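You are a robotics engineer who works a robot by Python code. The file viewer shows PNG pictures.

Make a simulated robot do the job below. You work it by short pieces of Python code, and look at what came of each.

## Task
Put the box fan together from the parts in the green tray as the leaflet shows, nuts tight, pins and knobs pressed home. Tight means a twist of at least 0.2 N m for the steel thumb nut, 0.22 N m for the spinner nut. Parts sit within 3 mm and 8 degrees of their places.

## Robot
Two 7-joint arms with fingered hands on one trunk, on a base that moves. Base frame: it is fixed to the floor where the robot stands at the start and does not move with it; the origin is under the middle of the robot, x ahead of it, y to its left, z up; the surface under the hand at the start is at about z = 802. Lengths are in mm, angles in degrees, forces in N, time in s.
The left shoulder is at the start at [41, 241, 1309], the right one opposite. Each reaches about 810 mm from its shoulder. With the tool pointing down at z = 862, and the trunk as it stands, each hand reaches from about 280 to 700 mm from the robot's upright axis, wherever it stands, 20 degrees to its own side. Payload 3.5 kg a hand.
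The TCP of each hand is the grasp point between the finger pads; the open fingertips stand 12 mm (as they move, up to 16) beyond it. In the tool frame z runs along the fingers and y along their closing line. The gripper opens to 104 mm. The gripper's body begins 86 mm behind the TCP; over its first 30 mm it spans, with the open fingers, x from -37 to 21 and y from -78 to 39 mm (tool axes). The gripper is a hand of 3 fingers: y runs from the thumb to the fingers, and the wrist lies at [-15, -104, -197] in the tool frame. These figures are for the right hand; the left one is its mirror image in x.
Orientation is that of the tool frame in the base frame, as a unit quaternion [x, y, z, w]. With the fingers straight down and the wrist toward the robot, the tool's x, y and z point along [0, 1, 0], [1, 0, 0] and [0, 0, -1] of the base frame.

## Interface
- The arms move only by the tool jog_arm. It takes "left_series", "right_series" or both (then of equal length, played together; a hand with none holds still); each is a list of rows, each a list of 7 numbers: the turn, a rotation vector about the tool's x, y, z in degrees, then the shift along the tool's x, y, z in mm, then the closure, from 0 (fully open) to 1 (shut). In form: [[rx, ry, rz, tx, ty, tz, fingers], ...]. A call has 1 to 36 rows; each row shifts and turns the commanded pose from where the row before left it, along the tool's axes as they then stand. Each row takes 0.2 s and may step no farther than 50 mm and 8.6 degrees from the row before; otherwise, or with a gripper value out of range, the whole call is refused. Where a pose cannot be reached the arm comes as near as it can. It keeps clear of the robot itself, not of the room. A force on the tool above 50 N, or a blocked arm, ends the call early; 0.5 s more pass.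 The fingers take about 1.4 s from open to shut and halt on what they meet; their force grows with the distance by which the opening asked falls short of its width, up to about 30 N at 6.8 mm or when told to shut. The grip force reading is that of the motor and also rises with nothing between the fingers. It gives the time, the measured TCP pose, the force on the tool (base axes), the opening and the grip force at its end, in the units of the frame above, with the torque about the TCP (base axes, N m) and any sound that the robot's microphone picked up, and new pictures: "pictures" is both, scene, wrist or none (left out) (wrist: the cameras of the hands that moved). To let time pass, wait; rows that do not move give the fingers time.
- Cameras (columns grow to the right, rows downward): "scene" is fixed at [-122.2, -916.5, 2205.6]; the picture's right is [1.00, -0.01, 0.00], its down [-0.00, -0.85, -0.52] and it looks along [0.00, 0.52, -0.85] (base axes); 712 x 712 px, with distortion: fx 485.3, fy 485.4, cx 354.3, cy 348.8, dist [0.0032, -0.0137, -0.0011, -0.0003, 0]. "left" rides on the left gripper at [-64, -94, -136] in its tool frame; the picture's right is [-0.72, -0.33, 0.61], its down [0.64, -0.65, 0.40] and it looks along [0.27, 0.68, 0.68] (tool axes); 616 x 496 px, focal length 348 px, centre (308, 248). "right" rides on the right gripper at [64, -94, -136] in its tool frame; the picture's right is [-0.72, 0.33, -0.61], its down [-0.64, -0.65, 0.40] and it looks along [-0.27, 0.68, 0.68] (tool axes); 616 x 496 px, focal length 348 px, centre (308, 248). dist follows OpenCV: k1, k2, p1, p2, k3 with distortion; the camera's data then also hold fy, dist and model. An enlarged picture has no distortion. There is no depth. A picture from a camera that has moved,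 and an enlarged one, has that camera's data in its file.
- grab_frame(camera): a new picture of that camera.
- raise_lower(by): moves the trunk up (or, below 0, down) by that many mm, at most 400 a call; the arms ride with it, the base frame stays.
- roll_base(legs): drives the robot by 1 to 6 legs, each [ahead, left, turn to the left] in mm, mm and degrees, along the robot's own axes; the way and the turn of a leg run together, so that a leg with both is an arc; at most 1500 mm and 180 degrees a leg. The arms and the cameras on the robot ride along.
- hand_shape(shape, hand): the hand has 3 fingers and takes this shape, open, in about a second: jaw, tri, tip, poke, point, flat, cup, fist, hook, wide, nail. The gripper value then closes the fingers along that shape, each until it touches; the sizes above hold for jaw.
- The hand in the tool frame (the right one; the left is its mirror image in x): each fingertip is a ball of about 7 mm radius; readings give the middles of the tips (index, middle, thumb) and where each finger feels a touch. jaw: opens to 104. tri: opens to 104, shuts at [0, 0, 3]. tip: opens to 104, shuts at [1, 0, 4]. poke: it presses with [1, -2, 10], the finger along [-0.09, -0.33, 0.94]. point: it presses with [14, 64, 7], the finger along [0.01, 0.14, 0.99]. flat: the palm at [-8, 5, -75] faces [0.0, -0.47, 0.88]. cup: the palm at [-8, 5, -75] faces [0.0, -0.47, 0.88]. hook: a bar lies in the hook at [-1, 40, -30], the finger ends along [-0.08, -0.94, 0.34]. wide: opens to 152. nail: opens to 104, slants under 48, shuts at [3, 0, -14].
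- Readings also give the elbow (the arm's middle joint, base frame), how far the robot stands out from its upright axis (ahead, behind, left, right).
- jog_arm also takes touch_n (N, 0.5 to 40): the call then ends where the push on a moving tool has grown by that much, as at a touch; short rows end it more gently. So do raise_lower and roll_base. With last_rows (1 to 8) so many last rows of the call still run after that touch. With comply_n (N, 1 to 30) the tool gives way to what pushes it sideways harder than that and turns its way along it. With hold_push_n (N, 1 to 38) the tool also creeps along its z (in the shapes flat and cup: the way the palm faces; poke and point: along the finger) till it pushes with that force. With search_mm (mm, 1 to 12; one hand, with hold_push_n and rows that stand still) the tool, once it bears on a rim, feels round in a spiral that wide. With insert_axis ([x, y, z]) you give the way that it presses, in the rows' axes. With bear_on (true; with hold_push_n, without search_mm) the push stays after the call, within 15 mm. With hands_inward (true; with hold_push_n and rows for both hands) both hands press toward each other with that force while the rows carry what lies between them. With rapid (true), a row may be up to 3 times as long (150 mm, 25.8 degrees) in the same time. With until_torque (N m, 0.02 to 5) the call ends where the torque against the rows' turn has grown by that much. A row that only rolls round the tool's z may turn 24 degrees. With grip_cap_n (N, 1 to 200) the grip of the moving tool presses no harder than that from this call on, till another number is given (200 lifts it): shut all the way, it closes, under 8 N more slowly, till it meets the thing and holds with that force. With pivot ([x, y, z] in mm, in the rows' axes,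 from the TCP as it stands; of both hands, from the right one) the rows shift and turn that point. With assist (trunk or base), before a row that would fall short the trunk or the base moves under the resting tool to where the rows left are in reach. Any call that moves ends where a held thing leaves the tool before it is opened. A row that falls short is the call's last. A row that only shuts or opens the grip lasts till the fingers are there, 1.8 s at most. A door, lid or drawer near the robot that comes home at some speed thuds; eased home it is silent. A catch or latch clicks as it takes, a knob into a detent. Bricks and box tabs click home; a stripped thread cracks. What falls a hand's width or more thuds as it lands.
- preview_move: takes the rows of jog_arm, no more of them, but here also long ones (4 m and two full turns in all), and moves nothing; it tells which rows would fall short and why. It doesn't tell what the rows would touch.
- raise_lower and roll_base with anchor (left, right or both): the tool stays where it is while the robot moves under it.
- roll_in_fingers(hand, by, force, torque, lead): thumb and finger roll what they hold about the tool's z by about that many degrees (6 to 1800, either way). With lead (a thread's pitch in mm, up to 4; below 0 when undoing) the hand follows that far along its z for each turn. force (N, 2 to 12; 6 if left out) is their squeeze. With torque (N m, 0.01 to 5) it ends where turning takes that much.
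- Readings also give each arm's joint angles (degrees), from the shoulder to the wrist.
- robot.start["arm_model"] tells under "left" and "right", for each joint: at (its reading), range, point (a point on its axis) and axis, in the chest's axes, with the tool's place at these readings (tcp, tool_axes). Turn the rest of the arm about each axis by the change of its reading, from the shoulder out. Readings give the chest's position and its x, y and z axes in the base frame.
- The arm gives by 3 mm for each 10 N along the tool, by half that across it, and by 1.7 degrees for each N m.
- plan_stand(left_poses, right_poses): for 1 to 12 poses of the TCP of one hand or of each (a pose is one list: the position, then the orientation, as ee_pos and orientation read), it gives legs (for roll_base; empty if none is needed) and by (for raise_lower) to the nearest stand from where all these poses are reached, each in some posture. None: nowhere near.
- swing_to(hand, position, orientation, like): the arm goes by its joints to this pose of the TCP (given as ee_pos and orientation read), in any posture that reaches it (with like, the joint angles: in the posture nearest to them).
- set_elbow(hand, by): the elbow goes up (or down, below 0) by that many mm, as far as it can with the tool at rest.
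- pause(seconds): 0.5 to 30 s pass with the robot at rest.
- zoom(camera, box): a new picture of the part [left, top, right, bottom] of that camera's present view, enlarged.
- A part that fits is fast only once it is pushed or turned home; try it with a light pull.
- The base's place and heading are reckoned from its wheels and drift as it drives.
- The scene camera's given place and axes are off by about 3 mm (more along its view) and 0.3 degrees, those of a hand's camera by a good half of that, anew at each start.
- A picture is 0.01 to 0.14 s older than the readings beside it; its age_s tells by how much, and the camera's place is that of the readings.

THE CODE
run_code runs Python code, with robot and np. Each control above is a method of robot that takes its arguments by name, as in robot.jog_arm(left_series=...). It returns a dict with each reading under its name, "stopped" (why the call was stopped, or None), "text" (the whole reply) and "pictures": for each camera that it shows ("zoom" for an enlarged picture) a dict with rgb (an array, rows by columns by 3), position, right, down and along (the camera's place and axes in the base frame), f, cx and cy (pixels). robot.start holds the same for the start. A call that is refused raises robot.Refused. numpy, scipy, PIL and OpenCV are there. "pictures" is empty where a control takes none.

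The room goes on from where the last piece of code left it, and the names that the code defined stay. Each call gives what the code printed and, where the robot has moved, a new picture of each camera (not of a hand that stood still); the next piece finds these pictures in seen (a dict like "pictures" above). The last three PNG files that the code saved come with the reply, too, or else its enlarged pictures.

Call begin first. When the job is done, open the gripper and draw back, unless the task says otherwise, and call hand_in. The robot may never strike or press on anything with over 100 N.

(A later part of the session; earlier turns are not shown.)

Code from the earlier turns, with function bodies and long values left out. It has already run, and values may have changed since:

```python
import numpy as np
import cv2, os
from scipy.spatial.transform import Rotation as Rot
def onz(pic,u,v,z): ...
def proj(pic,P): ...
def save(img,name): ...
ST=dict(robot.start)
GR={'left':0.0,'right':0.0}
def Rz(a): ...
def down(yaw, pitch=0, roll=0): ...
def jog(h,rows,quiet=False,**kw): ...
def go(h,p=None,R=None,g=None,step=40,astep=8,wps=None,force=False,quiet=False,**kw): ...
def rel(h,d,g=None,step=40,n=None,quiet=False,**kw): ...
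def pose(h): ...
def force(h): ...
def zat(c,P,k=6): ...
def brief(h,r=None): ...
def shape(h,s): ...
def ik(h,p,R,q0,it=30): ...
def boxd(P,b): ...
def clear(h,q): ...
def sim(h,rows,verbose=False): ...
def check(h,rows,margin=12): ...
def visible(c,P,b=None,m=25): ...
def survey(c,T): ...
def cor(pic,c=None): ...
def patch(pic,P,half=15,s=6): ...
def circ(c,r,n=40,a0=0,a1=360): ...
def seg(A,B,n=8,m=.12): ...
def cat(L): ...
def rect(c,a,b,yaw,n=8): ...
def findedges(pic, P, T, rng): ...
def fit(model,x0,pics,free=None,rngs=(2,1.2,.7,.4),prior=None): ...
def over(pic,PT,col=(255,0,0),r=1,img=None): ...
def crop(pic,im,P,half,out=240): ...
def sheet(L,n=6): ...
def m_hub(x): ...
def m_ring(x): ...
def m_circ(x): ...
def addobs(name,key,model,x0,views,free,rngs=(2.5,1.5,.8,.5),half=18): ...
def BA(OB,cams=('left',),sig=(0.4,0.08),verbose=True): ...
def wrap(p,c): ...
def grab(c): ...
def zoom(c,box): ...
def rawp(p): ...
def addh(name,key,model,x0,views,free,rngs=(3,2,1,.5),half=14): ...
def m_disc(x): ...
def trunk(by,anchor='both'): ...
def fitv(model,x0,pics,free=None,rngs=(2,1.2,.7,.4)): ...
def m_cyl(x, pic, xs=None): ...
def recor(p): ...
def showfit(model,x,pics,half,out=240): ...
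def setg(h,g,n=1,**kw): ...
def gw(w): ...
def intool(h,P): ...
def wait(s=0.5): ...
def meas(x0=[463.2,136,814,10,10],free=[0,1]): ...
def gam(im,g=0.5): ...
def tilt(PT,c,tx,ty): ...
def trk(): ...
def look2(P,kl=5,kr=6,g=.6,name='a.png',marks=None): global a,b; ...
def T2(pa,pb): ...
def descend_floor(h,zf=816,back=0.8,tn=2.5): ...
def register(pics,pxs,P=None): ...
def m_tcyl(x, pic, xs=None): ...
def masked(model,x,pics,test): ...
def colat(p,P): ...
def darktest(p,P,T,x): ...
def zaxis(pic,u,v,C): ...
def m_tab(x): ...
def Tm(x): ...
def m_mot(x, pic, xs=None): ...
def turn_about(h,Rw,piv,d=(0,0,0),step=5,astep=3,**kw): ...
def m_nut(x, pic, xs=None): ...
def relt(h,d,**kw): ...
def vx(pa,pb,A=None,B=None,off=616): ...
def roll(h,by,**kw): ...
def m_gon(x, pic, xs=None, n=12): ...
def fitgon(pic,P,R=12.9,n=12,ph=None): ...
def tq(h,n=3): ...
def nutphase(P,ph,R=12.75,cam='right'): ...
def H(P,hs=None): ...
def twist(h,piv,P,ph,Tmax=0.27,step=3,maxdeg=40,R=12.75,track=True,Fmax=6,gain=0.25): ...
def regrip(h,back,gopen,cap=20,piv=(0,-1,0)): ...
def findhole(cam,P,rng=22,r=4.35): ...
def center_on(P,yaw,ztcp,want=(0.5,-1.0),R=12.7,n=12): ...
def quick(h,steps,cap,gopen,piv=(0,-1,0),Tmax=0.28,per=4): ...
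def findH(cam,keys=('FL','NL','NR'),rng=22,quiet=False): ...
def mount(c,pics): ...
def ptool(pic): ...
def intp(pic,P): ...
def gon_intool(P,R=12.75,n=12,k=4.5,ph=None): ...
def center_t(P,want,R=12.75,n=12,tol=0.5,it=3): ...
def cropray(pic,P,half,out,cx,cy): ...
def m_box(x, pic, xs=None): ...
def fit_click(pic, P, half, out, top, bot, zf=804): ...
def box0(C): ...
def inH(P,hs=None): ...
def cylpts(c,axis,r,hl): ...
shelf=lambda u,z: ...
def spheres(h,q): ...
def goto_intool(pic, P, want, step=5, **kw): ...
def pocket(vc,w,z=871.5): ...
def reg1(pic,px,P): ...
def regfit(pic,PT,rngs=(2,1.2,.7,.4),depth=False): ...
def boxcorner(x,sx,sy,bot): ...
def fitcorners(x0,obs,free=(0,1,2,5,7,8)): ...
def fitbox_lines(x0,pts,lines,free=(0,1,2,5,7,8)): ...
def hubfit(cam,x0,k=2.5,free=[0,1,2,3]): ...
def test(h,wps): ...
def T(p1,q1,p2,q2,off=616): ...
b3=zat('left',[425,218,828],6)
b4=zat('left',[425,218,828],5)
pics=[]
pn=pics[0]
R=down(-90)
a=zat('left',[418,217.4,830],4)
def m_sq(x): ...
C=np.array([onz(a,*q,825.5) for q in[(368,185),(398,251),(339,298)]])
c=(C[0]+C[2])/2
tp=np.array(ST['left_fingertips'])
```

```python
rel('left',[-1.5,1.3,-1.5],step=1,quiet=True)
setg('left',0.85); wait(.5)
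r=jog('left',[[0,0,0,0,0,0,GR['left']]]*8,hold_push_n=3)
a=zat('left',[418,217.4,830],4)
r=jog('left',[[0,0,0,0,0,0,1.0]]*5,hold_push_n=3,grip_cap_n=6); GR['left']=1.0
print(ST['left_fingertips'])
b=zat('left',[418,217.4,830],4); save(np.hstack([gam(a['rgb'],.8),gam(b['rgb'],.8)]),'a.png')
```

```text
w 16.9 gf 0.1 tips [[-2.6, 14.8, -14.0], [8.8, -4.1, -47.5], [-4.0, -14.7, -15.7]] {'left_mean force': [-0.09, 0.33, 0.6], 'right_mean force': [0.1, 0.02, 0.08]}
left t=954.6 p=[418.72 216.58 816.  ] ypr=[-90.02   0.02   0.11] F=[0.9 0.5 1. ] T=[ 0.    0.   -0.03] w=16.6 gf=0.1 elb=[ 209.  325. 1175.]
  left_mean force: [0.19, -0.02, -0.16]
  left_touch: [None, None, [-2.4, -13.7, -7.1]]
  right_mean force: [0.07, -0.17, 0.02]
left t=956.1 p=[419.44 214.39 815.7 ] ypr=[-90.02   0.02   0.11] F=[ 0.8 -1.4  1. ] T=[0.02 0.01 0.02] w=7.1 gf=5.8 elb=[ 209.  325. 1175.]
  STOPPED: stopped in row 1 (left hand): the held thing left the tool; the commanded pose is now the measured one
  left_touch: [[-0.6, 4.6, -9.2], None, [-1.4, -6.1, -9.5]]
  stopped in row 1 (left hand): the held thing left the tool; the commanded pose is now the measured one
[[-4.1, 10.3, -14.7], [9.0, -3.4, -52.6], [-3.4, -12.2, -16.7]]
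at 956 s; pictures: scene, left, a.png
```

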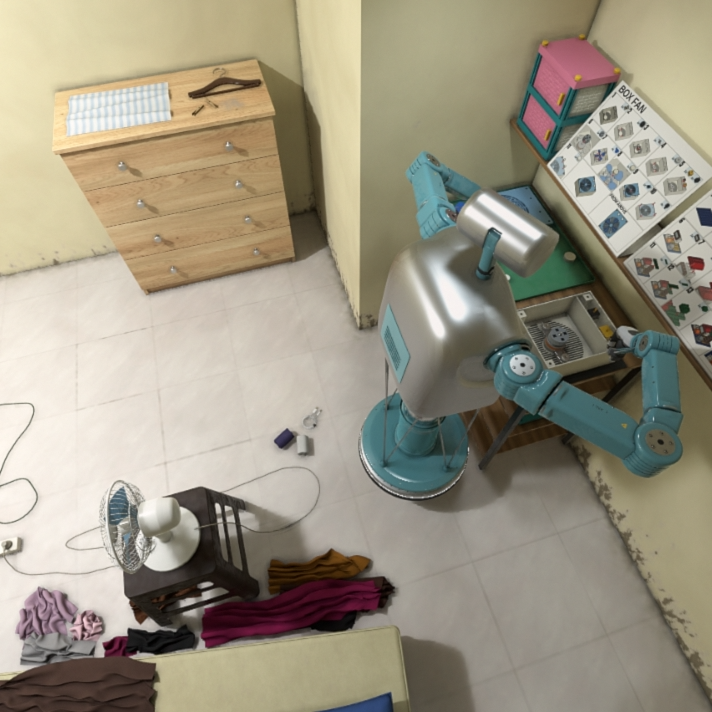

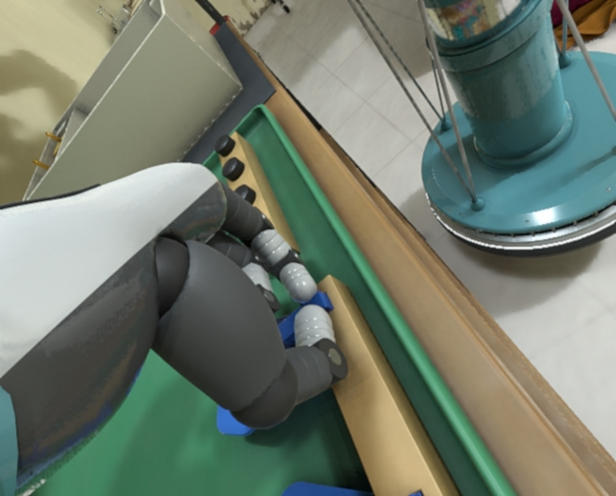

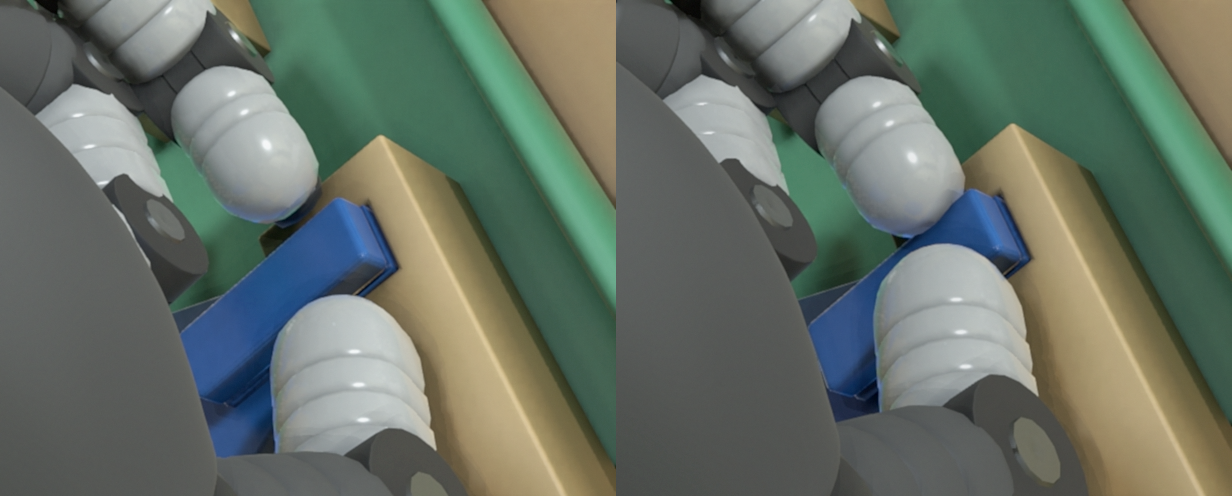

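```python
setg('left',1.0,grip_cap_n=9); wait(.5)
rel('left',[0,0,8],step=2,touch_n=5); wait(.5)
a=zat('left',[425,217.4,835],2.5)
save(gam(a['rgb'],.8),'a.png')
```

```text
w 6.4 gf 8.6 tips [[-3.0, 9.2, -12.8], [7.9, -3.1, -57.3], [-3.1, -10.9, -16.1]] {'left_mean force': [0.44, -1.72, 0.89], 'left_touch': [[-0.3, 4.8, -7.7], None, [0.2, -5.9, -10.1]], 'right_mean force': [0.11, 0.01, -0.35]}
left t=958.3 p=[418.47 216.44 824.1 ] ypr=[-90.02  -0.08   0.24] F=[-0.2 -1.2 -0.9] T=[ 0.04 -0.02 -0.02] w=5.4 gf=8.9 elb=[ 204.  328. 1181.]
  left_touch: [[-0.2, 3.9, -7.9], None, [0.3, -6.9, -8.6]]
at 959 s; pictures: scene, left, a.png
```

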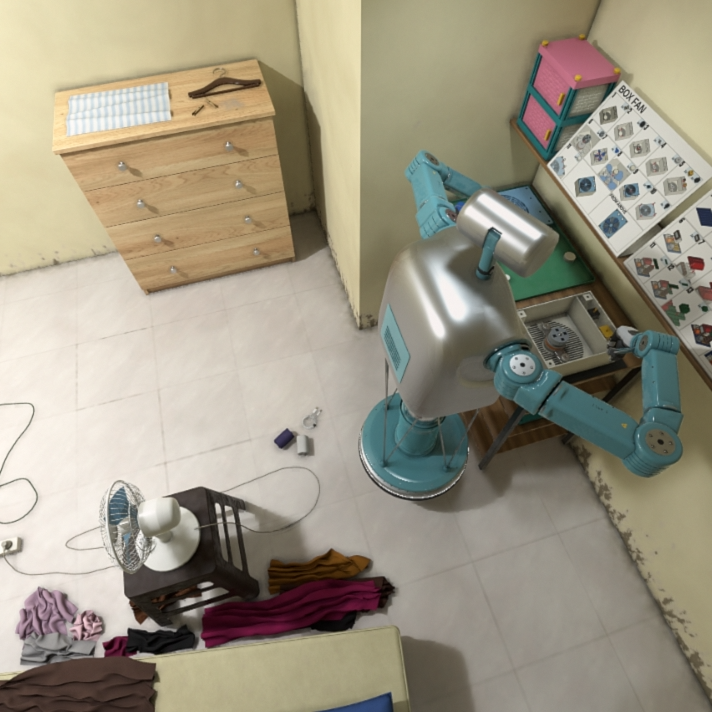

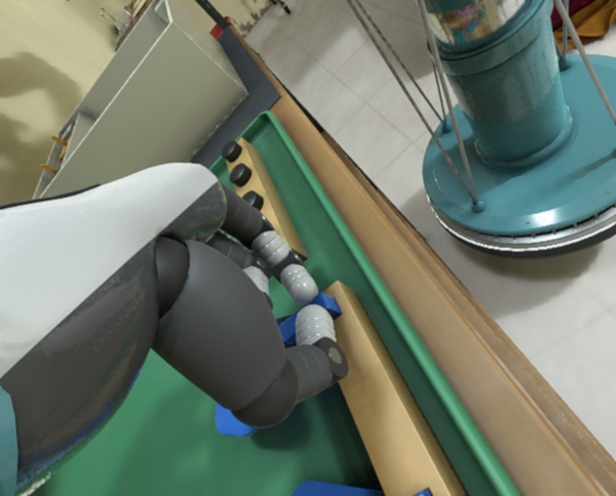

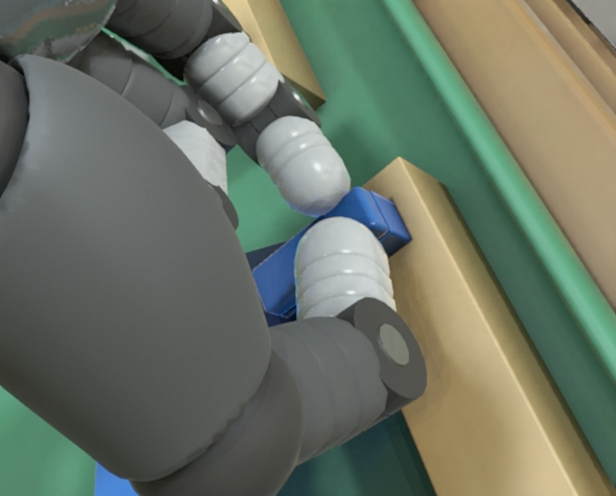

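```python
rel('left',[0,0,20],step=3,touch_n=5); wait(.5)
p,R=pose('left')
a=zat('left',p+[-3,0,2],5); b=zat('left',p+[25,10,0],2)
save(np.hstack([gam(a['rgb'],.8),gam(b['rgb'],.8)]),'a.png')
```

```text
left t=960.7 p=[416.72 215.79 845.2 ] ypr=[-90.02   0.02   0.11] F=[-0.7 -0.1  0. ] T=[ 0.01 -0.02 -0.02] w=5.3 gf=9.1 elb=[ 191.  332. 1189.]
  left_touch: [[0.0, 4.1, -8.3], None, [0.3, -5.8, -9.1]]
at 961 s; pictures: scene, left, a.png
```

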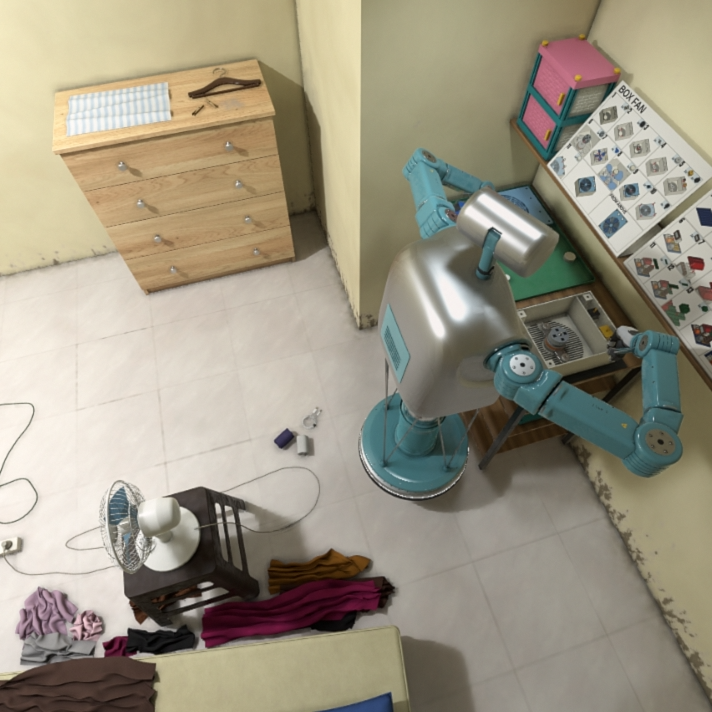

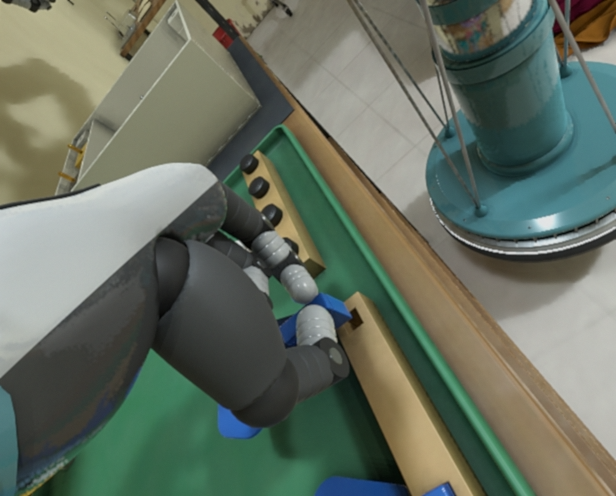

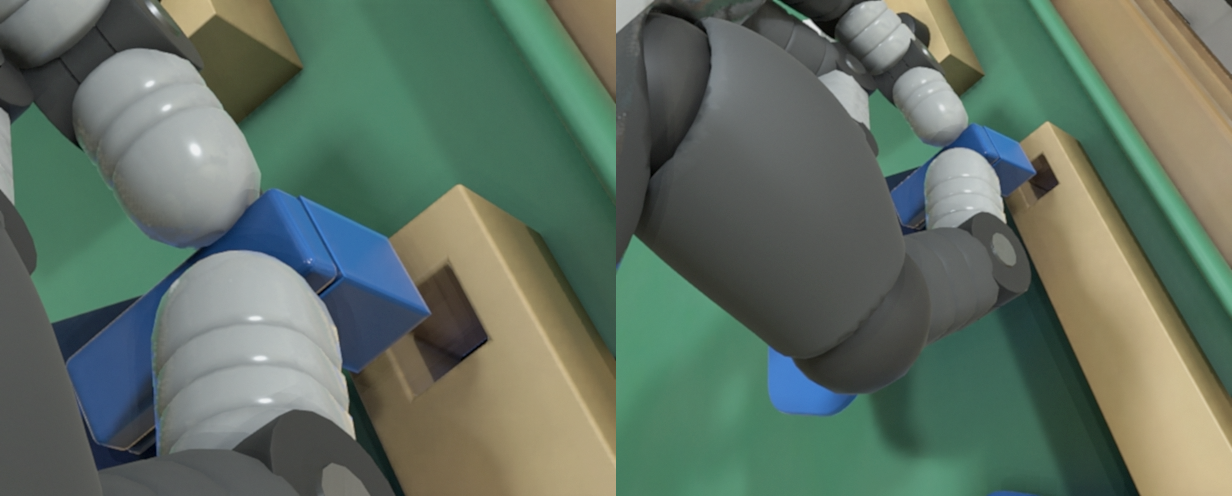

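```python
R=down(-91)
go('left',wps=[((425,216,930),R),((500,0,935),R),((536.5,-211.5,930),R)],step=20)
go('left',(536.5,-211.5,888),R,step=6,touch_n=3); wait(.5)
look2([528,-210.5,878],5,9,0.7)
```

```text
near (21, 'wrist', 'shelf', 27)
left t=967.3 p=[ 540.14 -210.02  929.6 ] ypr=[-91.05   0.36   0.07] F=[-0.6  0.2  0.8] T=[-0.01 -0.02 -0.02] w=4.3 gf=9.2 elb=[ 413.  136. 1148.]
  left_touch: [[0.8, 3.9, -7.4], None, [1.4, -5.4, -8.1]]
near (19, 'wrist', 'shelf', 0)
left t=969.4 p=[ 535.63 -211.95  888.2 ] ypr=[-90.94  -0.1    0.13] F=[-0.1 -0.9  0.8] T=[ 0.   -0.03  0.  ] w=5.2 gf=9.3 elb=[ 411.  130. 1134.]
  left_touch: [[-0.1, 3.9, -6.9], None, [1.0, -6.2, -8.4]]
at 970 s; pictures: scene, left, a.png
```

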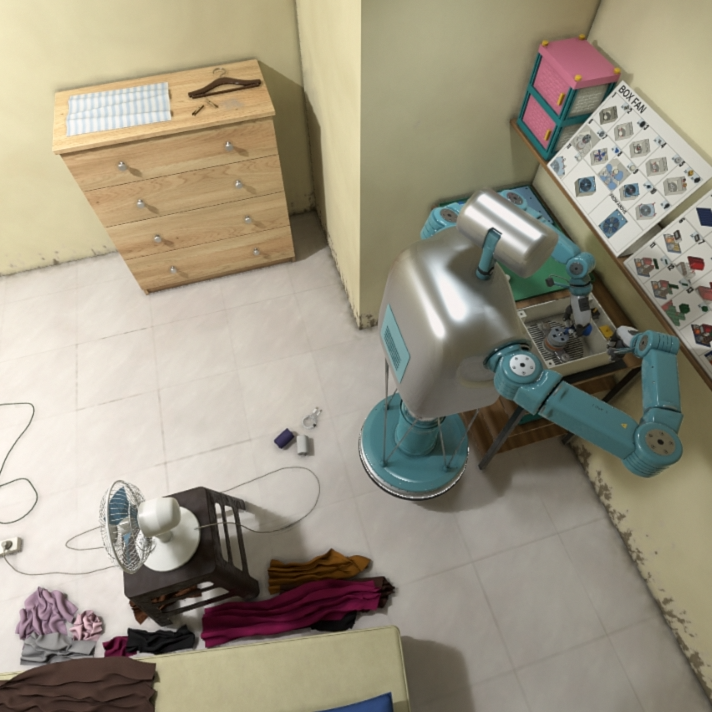

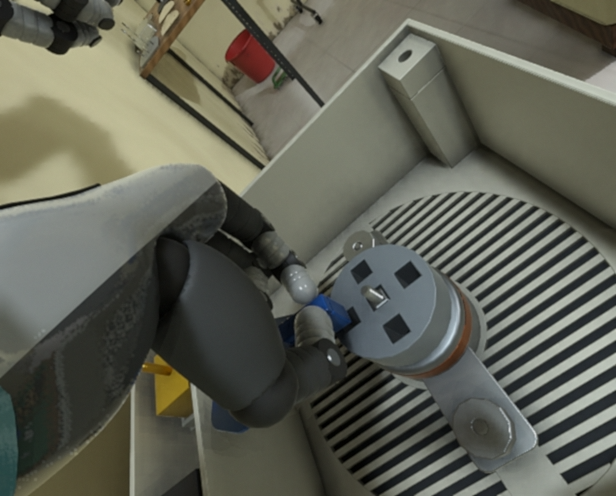

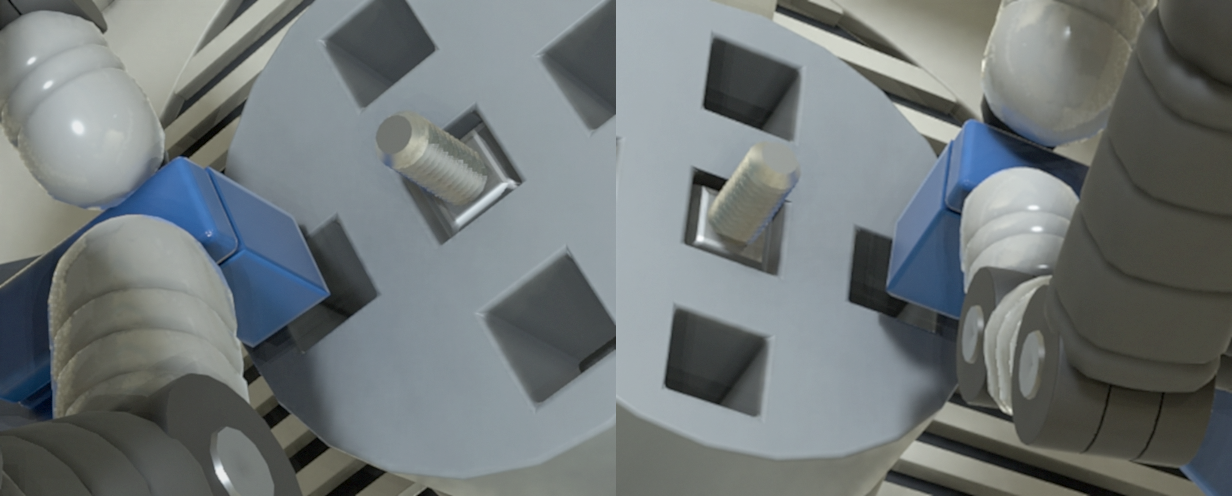

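```python
HUB=np.array([511.0,-210.2,870.0,-1.07,10.7,19.1])
def regh(pic,x0=None):
    best=None
    for d in [(0,0),(1.5,0),(-1.5,0),(0,1.5),(0,-1.5),(2,2),(-2,-2),(2,-2),(-2,2)]:
        x=HUB.copy(); x[:2]+=d
        try: x,e=fit(m_hub,x,[pic],free=[0,1,3])
        except Exception as ex: continue
        if best is None or e<best[1]: best=(x,e)
    x,e=best; q=dict(pic); q['position']=pic['position']-(x[:3]-HUB[:3]); print('reg',(x[:4]-HUB[:4]).round(2),round(e,3)); return q
def sock(k): return HUB[:3]+Rz(HUB[3]+90*k).apply([19.1,0,0])
def pegfit(obs,k,z0=892,free=(0,1,2,5,6,7,8)):
    x0=np.r_[sock(k)[:2],z0,10,10,HUB[3]+90*k,16,0,0]
    x,e=fitcorners(x0,obs,free)
    Bc=np.mean([boxcorner(x,sx,sy,1) for sx in(-1,1) for sy in(-1,1)],0)
    print('peg',x.round(2),'err',round(e,2),'yaw off',round(x[5]-HUB[3]-90*k,1),'bottom-sock',(Bc-sock(k)).round(2)); return x,Bc
ar,br=regh(a),regh(b)
O=lambda L,Rr:[(ar,k,np.array(q)) for k,q in L]+[(br,k,np.array([q[0]-616,q[1]])) for k,q in Rr]
obs=O([((-1,-1,0),(205,167)),((-1,1,0),(240,249)),((-1,-1,1),(297,224)),((-1,1,1),(329,293)),((1,1,1),(250,346))],[((-1,1,0),(951,142)),((-1,-1,0),(946,206)),((-1,1,1),(893,234)),((-1,-1,1),(886,290))])
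x,Bc=pegfit(obs,0)
def boxE(x):
    C=[boxcorner(x,sx,sy,bt) for sx in(-1,1) for sy in(-1,1) for bt in(0,1)]
    return cat([seg(C[i],C[j],8) for i,j in[(0,1),(2,3),(4,5),(6,7),(0,2),(2,6),(6,4),(4,0),(1,3),(3,7),(7,5),(5,1)]])
save(np.hstack([over(p_,boxE(x),img=over(p_,m_hub(HUB),img=gam(p_['rgb'],.7),r=.8),r=.8,col=(255,255,0)) for p_ in(ar,br)]),'a.png')
```

```text
reg [-1.77 -0.81  0.   -0.05] 0.015
reg [ 2.32  0.17  0.   -0.04] 0.014
peg [ 530.94 -210.13  892.48   10.     10.     -7.16   18.09   -2.16   -5.41] err 4.84 yaw off -6.1 bottom-sock [ 2.55 -0.26  4.49]
at 970 s; pictures: a.png
```

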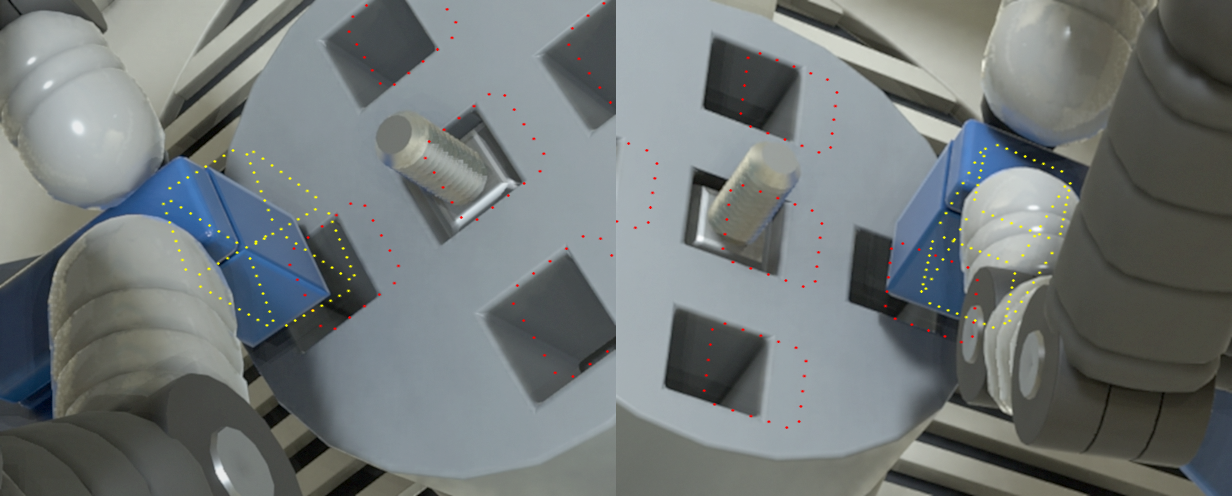

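```python
from scipy.ndimage import map_coordinates
def regh(pic,ks=(0,1,2,3,4)):
    G=cv2.GaussianBlur(pic['rgb'].astype(np.float32).mean(2),(0,0),1.2)
    cs=[sock(k) if k<4 else HUB[:3] for k in ks]
    I=np.vstack([rect(c,10.7-1.3,10.7-1.3,HUB[3],6)[0] for c in cs]); Oo=np.vstack([rect(c,10.7+1.3,10.7+1.3,HUB[3],6)[0] for c in cs])
    def smp(P):
        q=proj(pic,P); return map_coordinates(G,[q[:,1]-.5,q[:,0]-.5],order=1,cval=np.nan)
    best=(-1e9,)
    for dx in np.arange(-7,7.01,.35):
        for dy in np.arange(-7,7.01,.35):
            d=np.array([dx,dy,0]); o=smp(Oo+d); i=smp(I+d); s=np.nansum(np.clip((o-i)/(o+i+1),-.1,.12))
            if s>best[0]: best=(s,dx,dy)
    x=HUB.copy(); x[:2]+=best[1:]
    def mm(x):
        R=Rz(x[3]); ab={0:(1,0),1:(0,1),2:(-1,0),3:(0,-1),4:(0,0)}
        return cat([rect(x[:3]+R.apply([ab[k][0]*x[5],ab[k][1]*x[5],0]),x[4],x[4],x[3],5) for k in ks])
    x,e=fit(mm,x,[pic],free=[0,1,3],rngs=(.8,.5,.4))
    q=dict(pic); q['position']=pic['position']-(x[:3]-HUB[:3]); print('reg',np.round(best,2),(x[:4]-HUB[:4]).round(2),round(e,3)); return q
ar,br=regh(a),regh(b)
obs=O([((-1,-1,0),(205,167)),((-1,1,0),(240,249)),((-1,-1,1),(297,224)),((-1,1,1),(329,293)),((1,1,1),(250,346))],[((-1,1,0),(951,142)),((-1,-1,0),(946,206)),((-1,1,1),(893,234)),((-1,-1,1),(886,290))])
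x,Bc=pegfit(obs,0)
def showpeg(x): save(np.hstack([over(p_,boxE(x),img=over(p_,m_hub(HUB),img=gam(p_['rgb'],.7),r=.8),r=.8,col=(255,255,0)) for p_ in(ar,br)]),'a.png')
showpeg(x)
```

```text
reg [10.6   1.75 -0.7 ] [ 1.58 -0.82  0.   -0.07] 0.04
reg [ 9.46 -2.45 -0.35] [-2.03  0.27  0.   -0.  ] 0.024
peg [ 532.01 -211.02  891.82   10.     10.     -4.51   17.76   -2.34   -2.74] err 0.76 yaw off -3.4 bottom-sock [ 2.76 -1.19  4.09]
at 970 s; pictures: a.png
```

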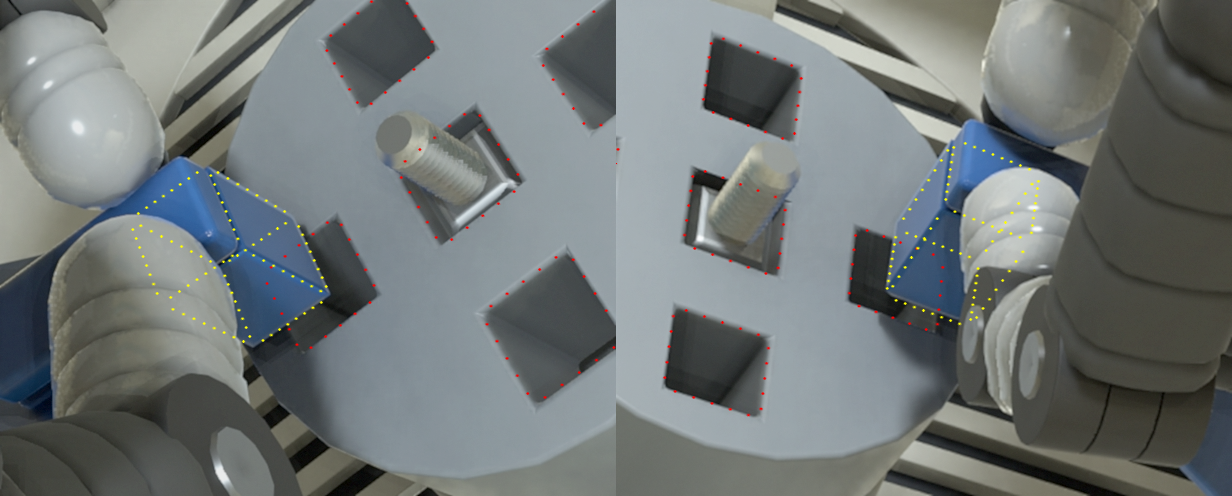

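```python
x2,Bc2=pegfit(obs,0,free=(0,1,2,3,4,5,6,7,8))
def align(h,x,Bc,k,dz,gain=1.0):
    Rp=Rot.from_rotvec(np.radians([x[7],x[8],0]))*Rz(x[5]); Rc=Rz(HUB[3]+90*k)*Rp.inv()
    Rc=Rot.from_rotvec(Rc.as_rotvec()*gain)
    d=sock(k)-Bc; d[2]=dz
    turn_about(h,Rc,Bc,d,step=1.5,astep=1.5); wait(.5)
align('left',x2,Bc2,0,-1.5,.85)
look2([530,-210.5,878],6,11,0.7)
ar,br=regh(a),regh(b)
```

```text
peg [ 532.33 -210.97  891.78   10.58    9.04   -3.67   17.83   -2.09   -2.42] err 0.41 yaw off -2.6 bottom-sock [ 2.99 -1.07  3.98]
left t=970.8 p=[ 534.38 -210.86  886.8 ] ypr=[-88.66  -2.06  -2.12] F=[ 0.2 -0.2 -0.2] T=[ 0.02 -0.02 -0.02] w=5.2 gf=8.8 elb=[ 416.  126. 1135.]
  left_touch: [[0.9, 4.2, -6.9], None, [1.1, -6.0, -7.9]]
reg [ 6.38  1.05 -0.35] [ 1.35 -0.82  0.    0.05] 0.004
reg [ 7.91 -1.4   0.7 ] [-2.03  0.38  0.   -0.06] 0.02
at 971 s; pictures: scene, a.png
```

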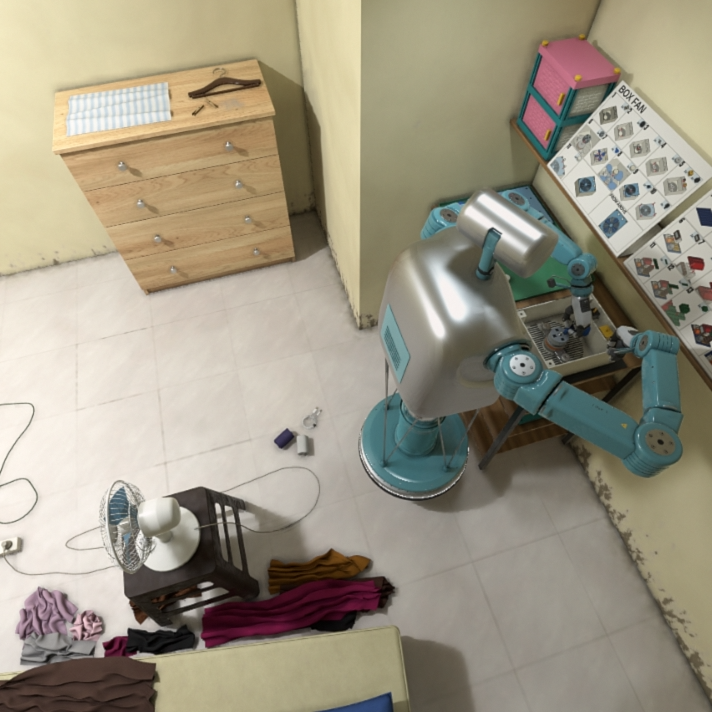

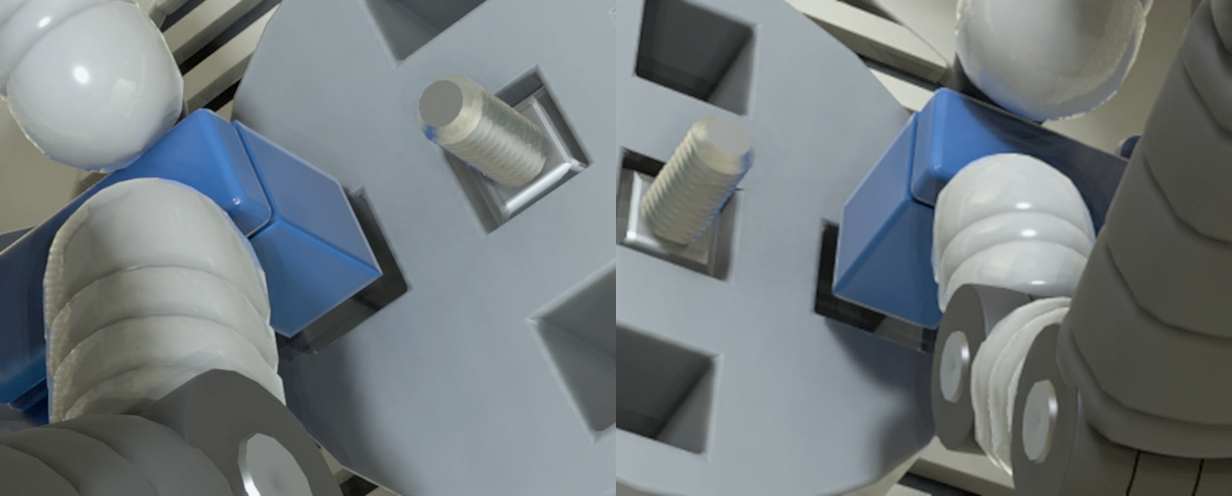

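```python
obs=O([((-1,-1,0),(234,121)),((-1,1,0),(275,220)),((-1,-1,1),(343,187)),((-1,1,1),(382,272)),((1,1,1),(288,337))],[((-1,1,0),(917,111)),((-1,-1,0),(910,196)),((-1,1,1),(841,208)),((-1,-1,1),(833,293))])
x,Bc=pegfit(obs,0); x2,Bc2=pegfit(obs,0,free=(0,1,2,3,4,5,6,7,8)); showpeg(x)
```

```text
peg [ 530.02 -210.97  890.85   10.     10.     -1.82   17.29    0.56   -0.29] err 0.44 yaw off -0.7 bottom-sock [ 0.01 -0.24  3.56]
peg [ 530.22 -210.93  890.82   10.37    9.49   -1.33   17.32    0.63   -0.06] err 0.27 yaw off -0.3 bottom-sock [ 0.15 -0.18  3.5 ]
at 971 s; pictures: a.png
```

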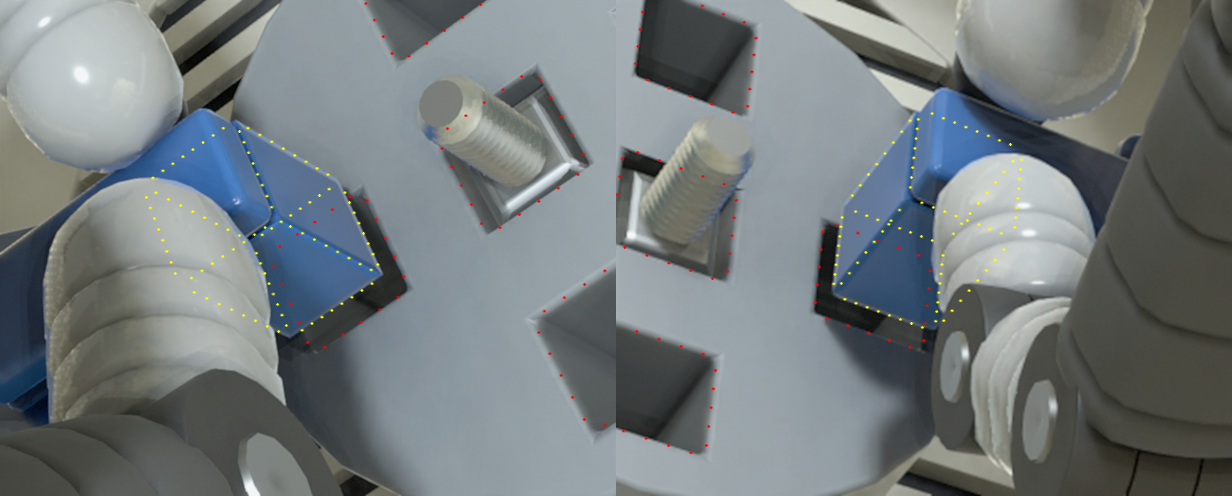

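```python
rel('left',[0,0.15,-8],step=.7,touch_n=1.8); wait(.5); print(force('left'))
look2([530,-210.5,876],6,11,0.7)
```

```text
left t=974.0 p=[ 533.14 -211.55  877.1 ] ypr=[-88.9   -2.14  -1.88] F=[0.  0.4 0.6] T=[ 0.03 -0.03 -0.01] w=5.2 gf=9.3 elb=[ 418.  121. 1130.]
  left_touch: [[-0.3, 4.0, -7.7], None, [1.5, -6.3, -8.3]]
[0.52 0.37 0.7 ]
at 975 s; pictures: scene, left, a.png
```

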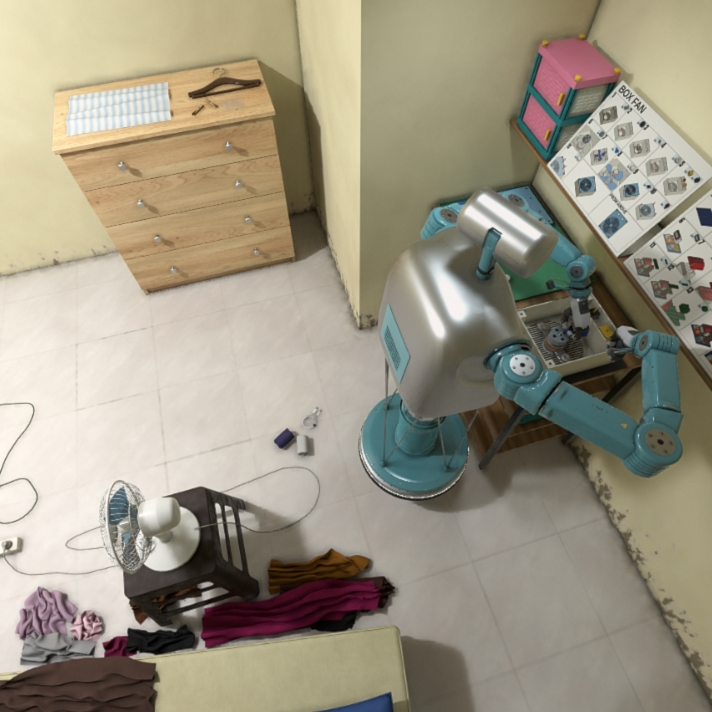

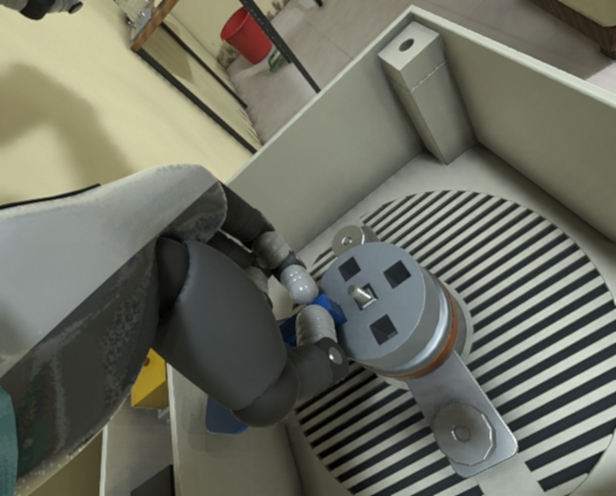

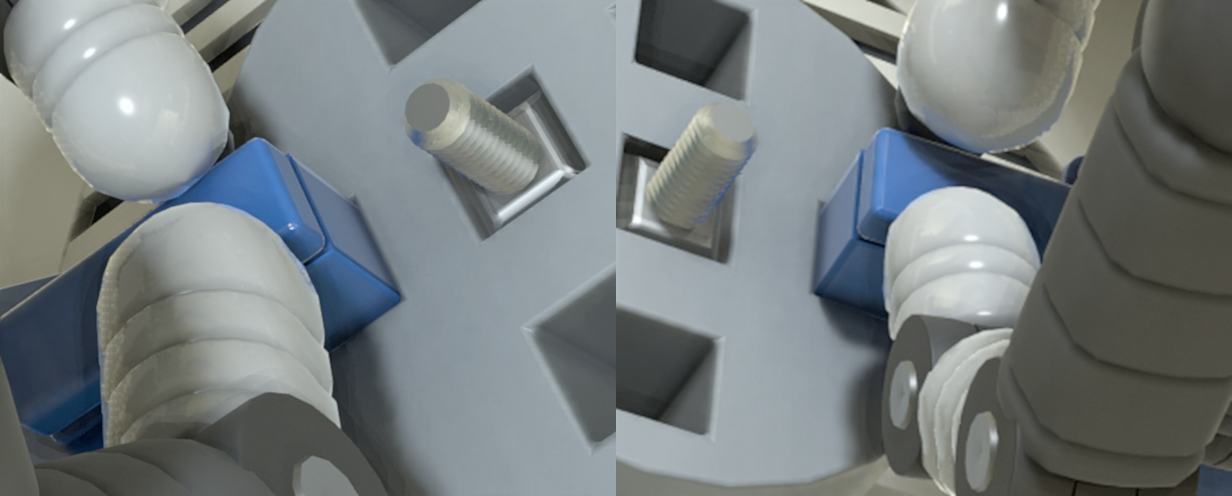

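```python
rel('left',[0,0,-16],step=1,touch_n=2.5); wait(.5); print(force('left'))
look2([535,-210.5,872],4,8,0.7)
```

```text
left t=977.1 p=[ 535.01 -211.56  869.5 ] ypr=[-88.77  -2.06  -2.12] F=[ 0.1  0.3 -1.3] T=[-0.01  0.05  0.  ] w=5.2 gf=8.6 elb=[ 412.  122. 1126.]
  STOPPED: stopped in row 10 (left hand): the force on the tool changed by as much as was asked; the commanded pose now lies on the row's line, as far along as the tool got
  left_touch: [[0.1, 4.0, -8.5], None, [0.9, -6.4, -8.3]]
  stopped in row 10 (left hand): the force on the tool changed by as much as was asked; the commanded pose now lies on the row's line, as far along as the tool got
[ 2.28 -0.76 -1.2 ]
at 978 s; pictures: scene, left, a.png
```

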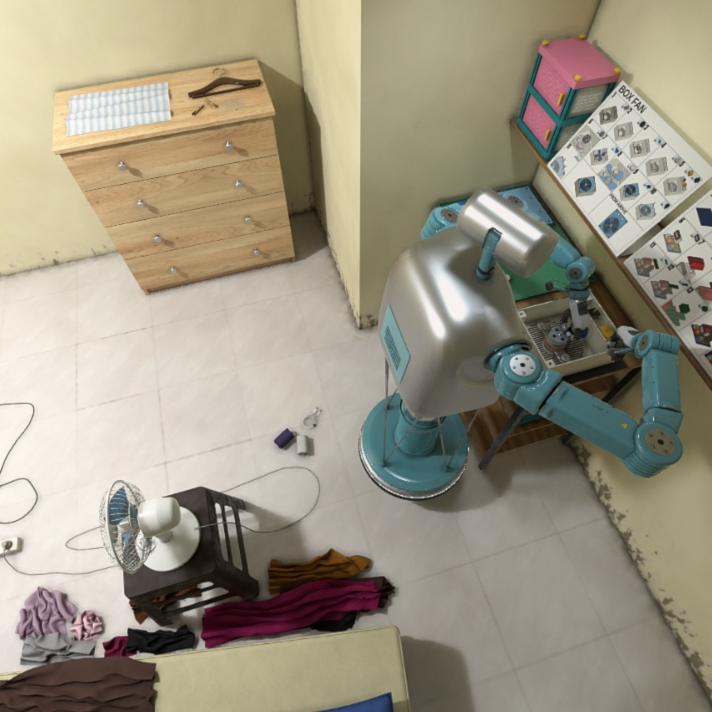

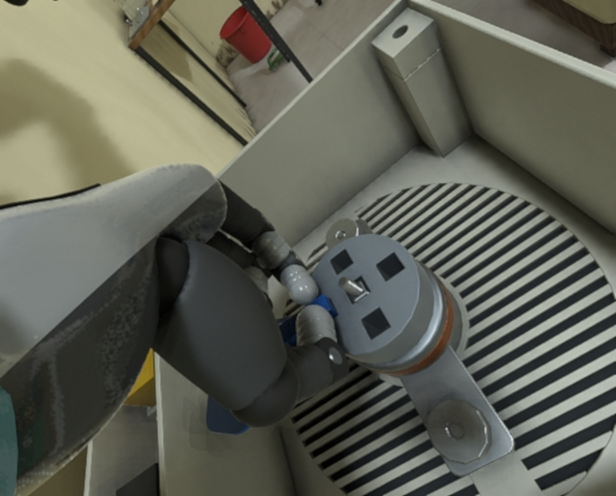

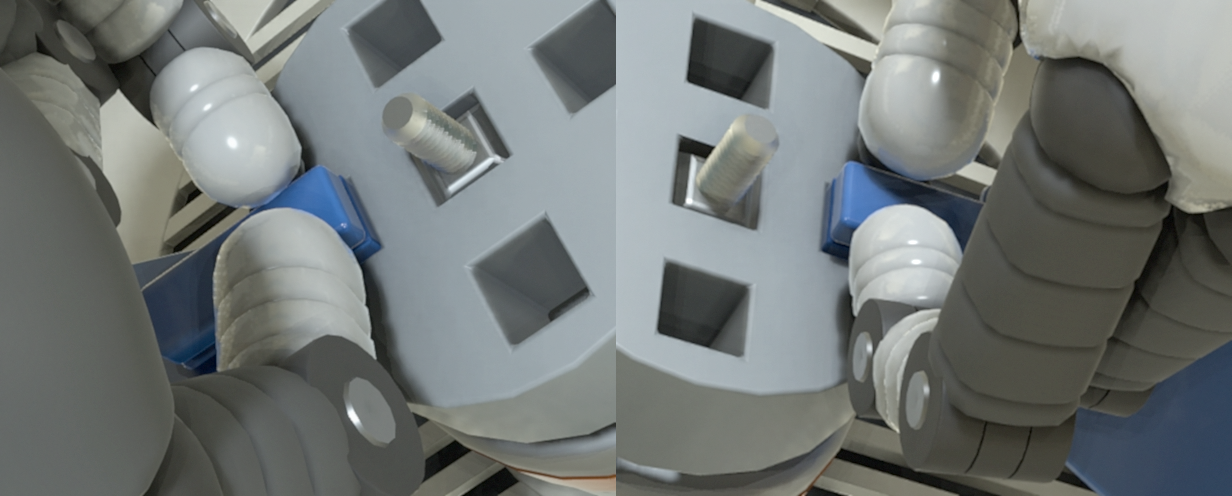

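```python
rel('left',[0,0,-6],step=.7,touch_n=4); wait(.5); print(force('left'))
setg('left',0.8); wait(.5)
rel('left',[0,0,30],step=5,touch_n=4); wait(.5)
look2([545,-210.5,872],2.5,5,0.7)
```

```text
left t=979.9 p=[ 533.95 -209.81  866.9 ] ypr=[-88.66  -2.06  -2.12] F=[ 2.1 -0.5  0.5] T=[-0.01  0.03  0.01] w=5.0 gf=8.9 elb=[ 412.  123. 1123.]
  STOPPED: stopped in row 9 (left hand): the force on the tool changed by as much as was asked; the commanded pose now lies on the row's line, as far along as the tool got
  left_touch: [[1.0, 3.9, -8.2], None, [0.7, -6.2, -7.6]]
  stopped in row 9 (left hand): the force on the tool changed by as much as was asked; the commanded pose now lies on the row's line, as far along as the tool got
[ 3.17 -0.91  0.3 ]
w 22.0 gf 0.0 tips [[-3.5, 17.6, -13.7], [7.4, -2.7, -49.6], [-2.3, -17.1, -16.3]] {'left_mean force': [1.01, 0.12, 0.09], 'right_mean force': [-0.18, -0.12, 0.12]}
left t=983.8 p=[ 531.45 -210.54  894.9 ] ypr=[-88.66  -2.06  -2.12] F=[-1.   0.4  0.6] T=[-0.01 -0.03  0.04] w=21.9 gf=0.0 elb=[ 418.  128. 1135.]
at 984 s; pictures: scene, left, a.png
```

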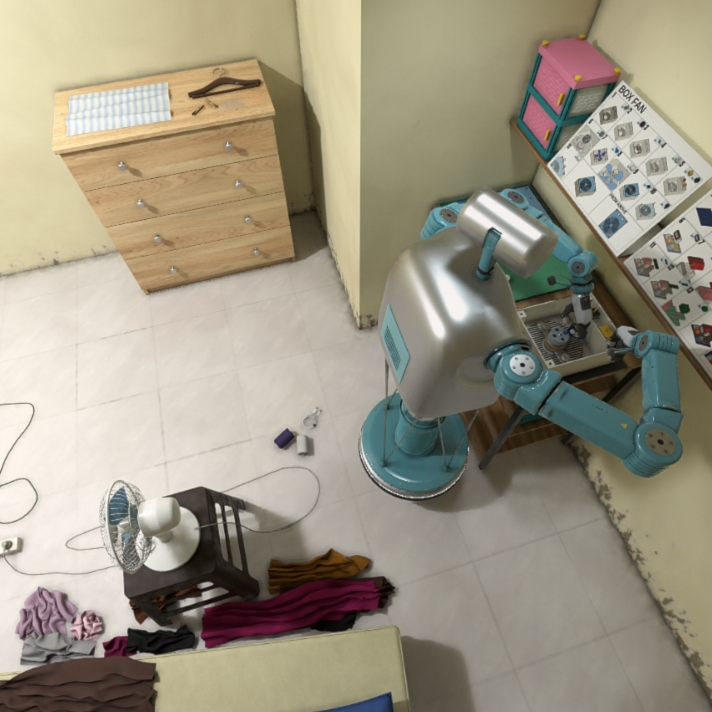

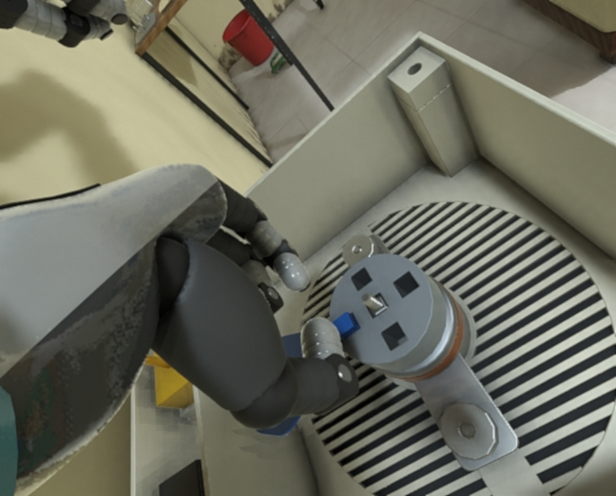

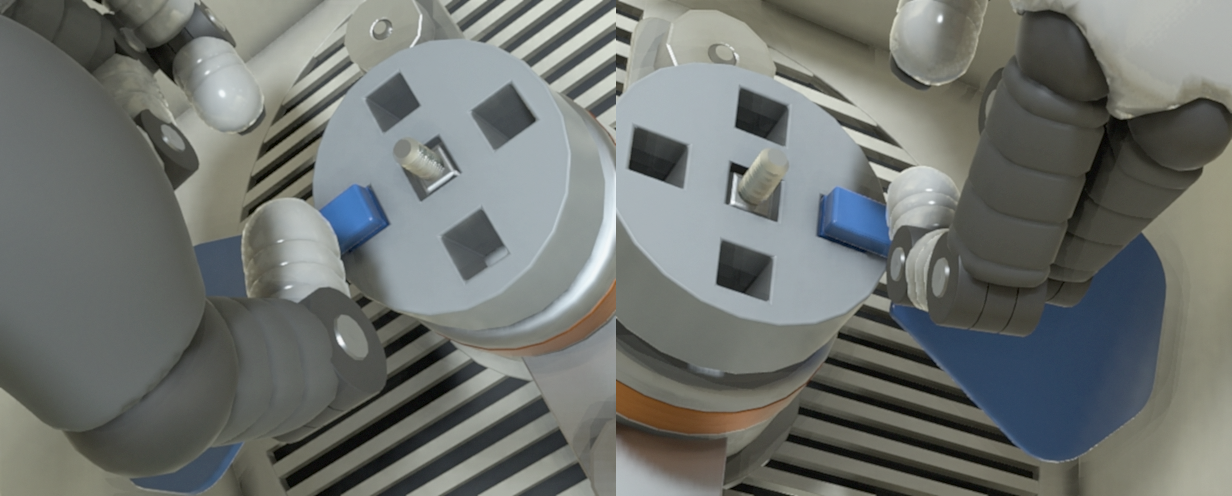

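```python
R=down(-90)
go('left',wps=[((525,-210,930),R),((480,100,930),R),((420,305,880),R),((419,305,848),R)],step=30); wait(.5)
a=zat('left',[414,305.4,828],5)
S=np.array([414,305.4,825.5])
save(over(a,rect(S,10.7,10.7,0,6),img=gam(a['rgb'],.8),r=.8),'a.png')
```

```text
near (30, 'wrist', 'shelf', 0)
left t=989.4 p=[420.48 303.98 848.2 ] ypr=[-90.13  -0.02  -0.11] F=[-0.4 -0.5 -0.7] T=[-0.02 -0.02 -0.05] w=22.1 gf=0.0 elb=[ 206.  328. 1181.]
at 990 s; pictures: scene, left, a.png
```

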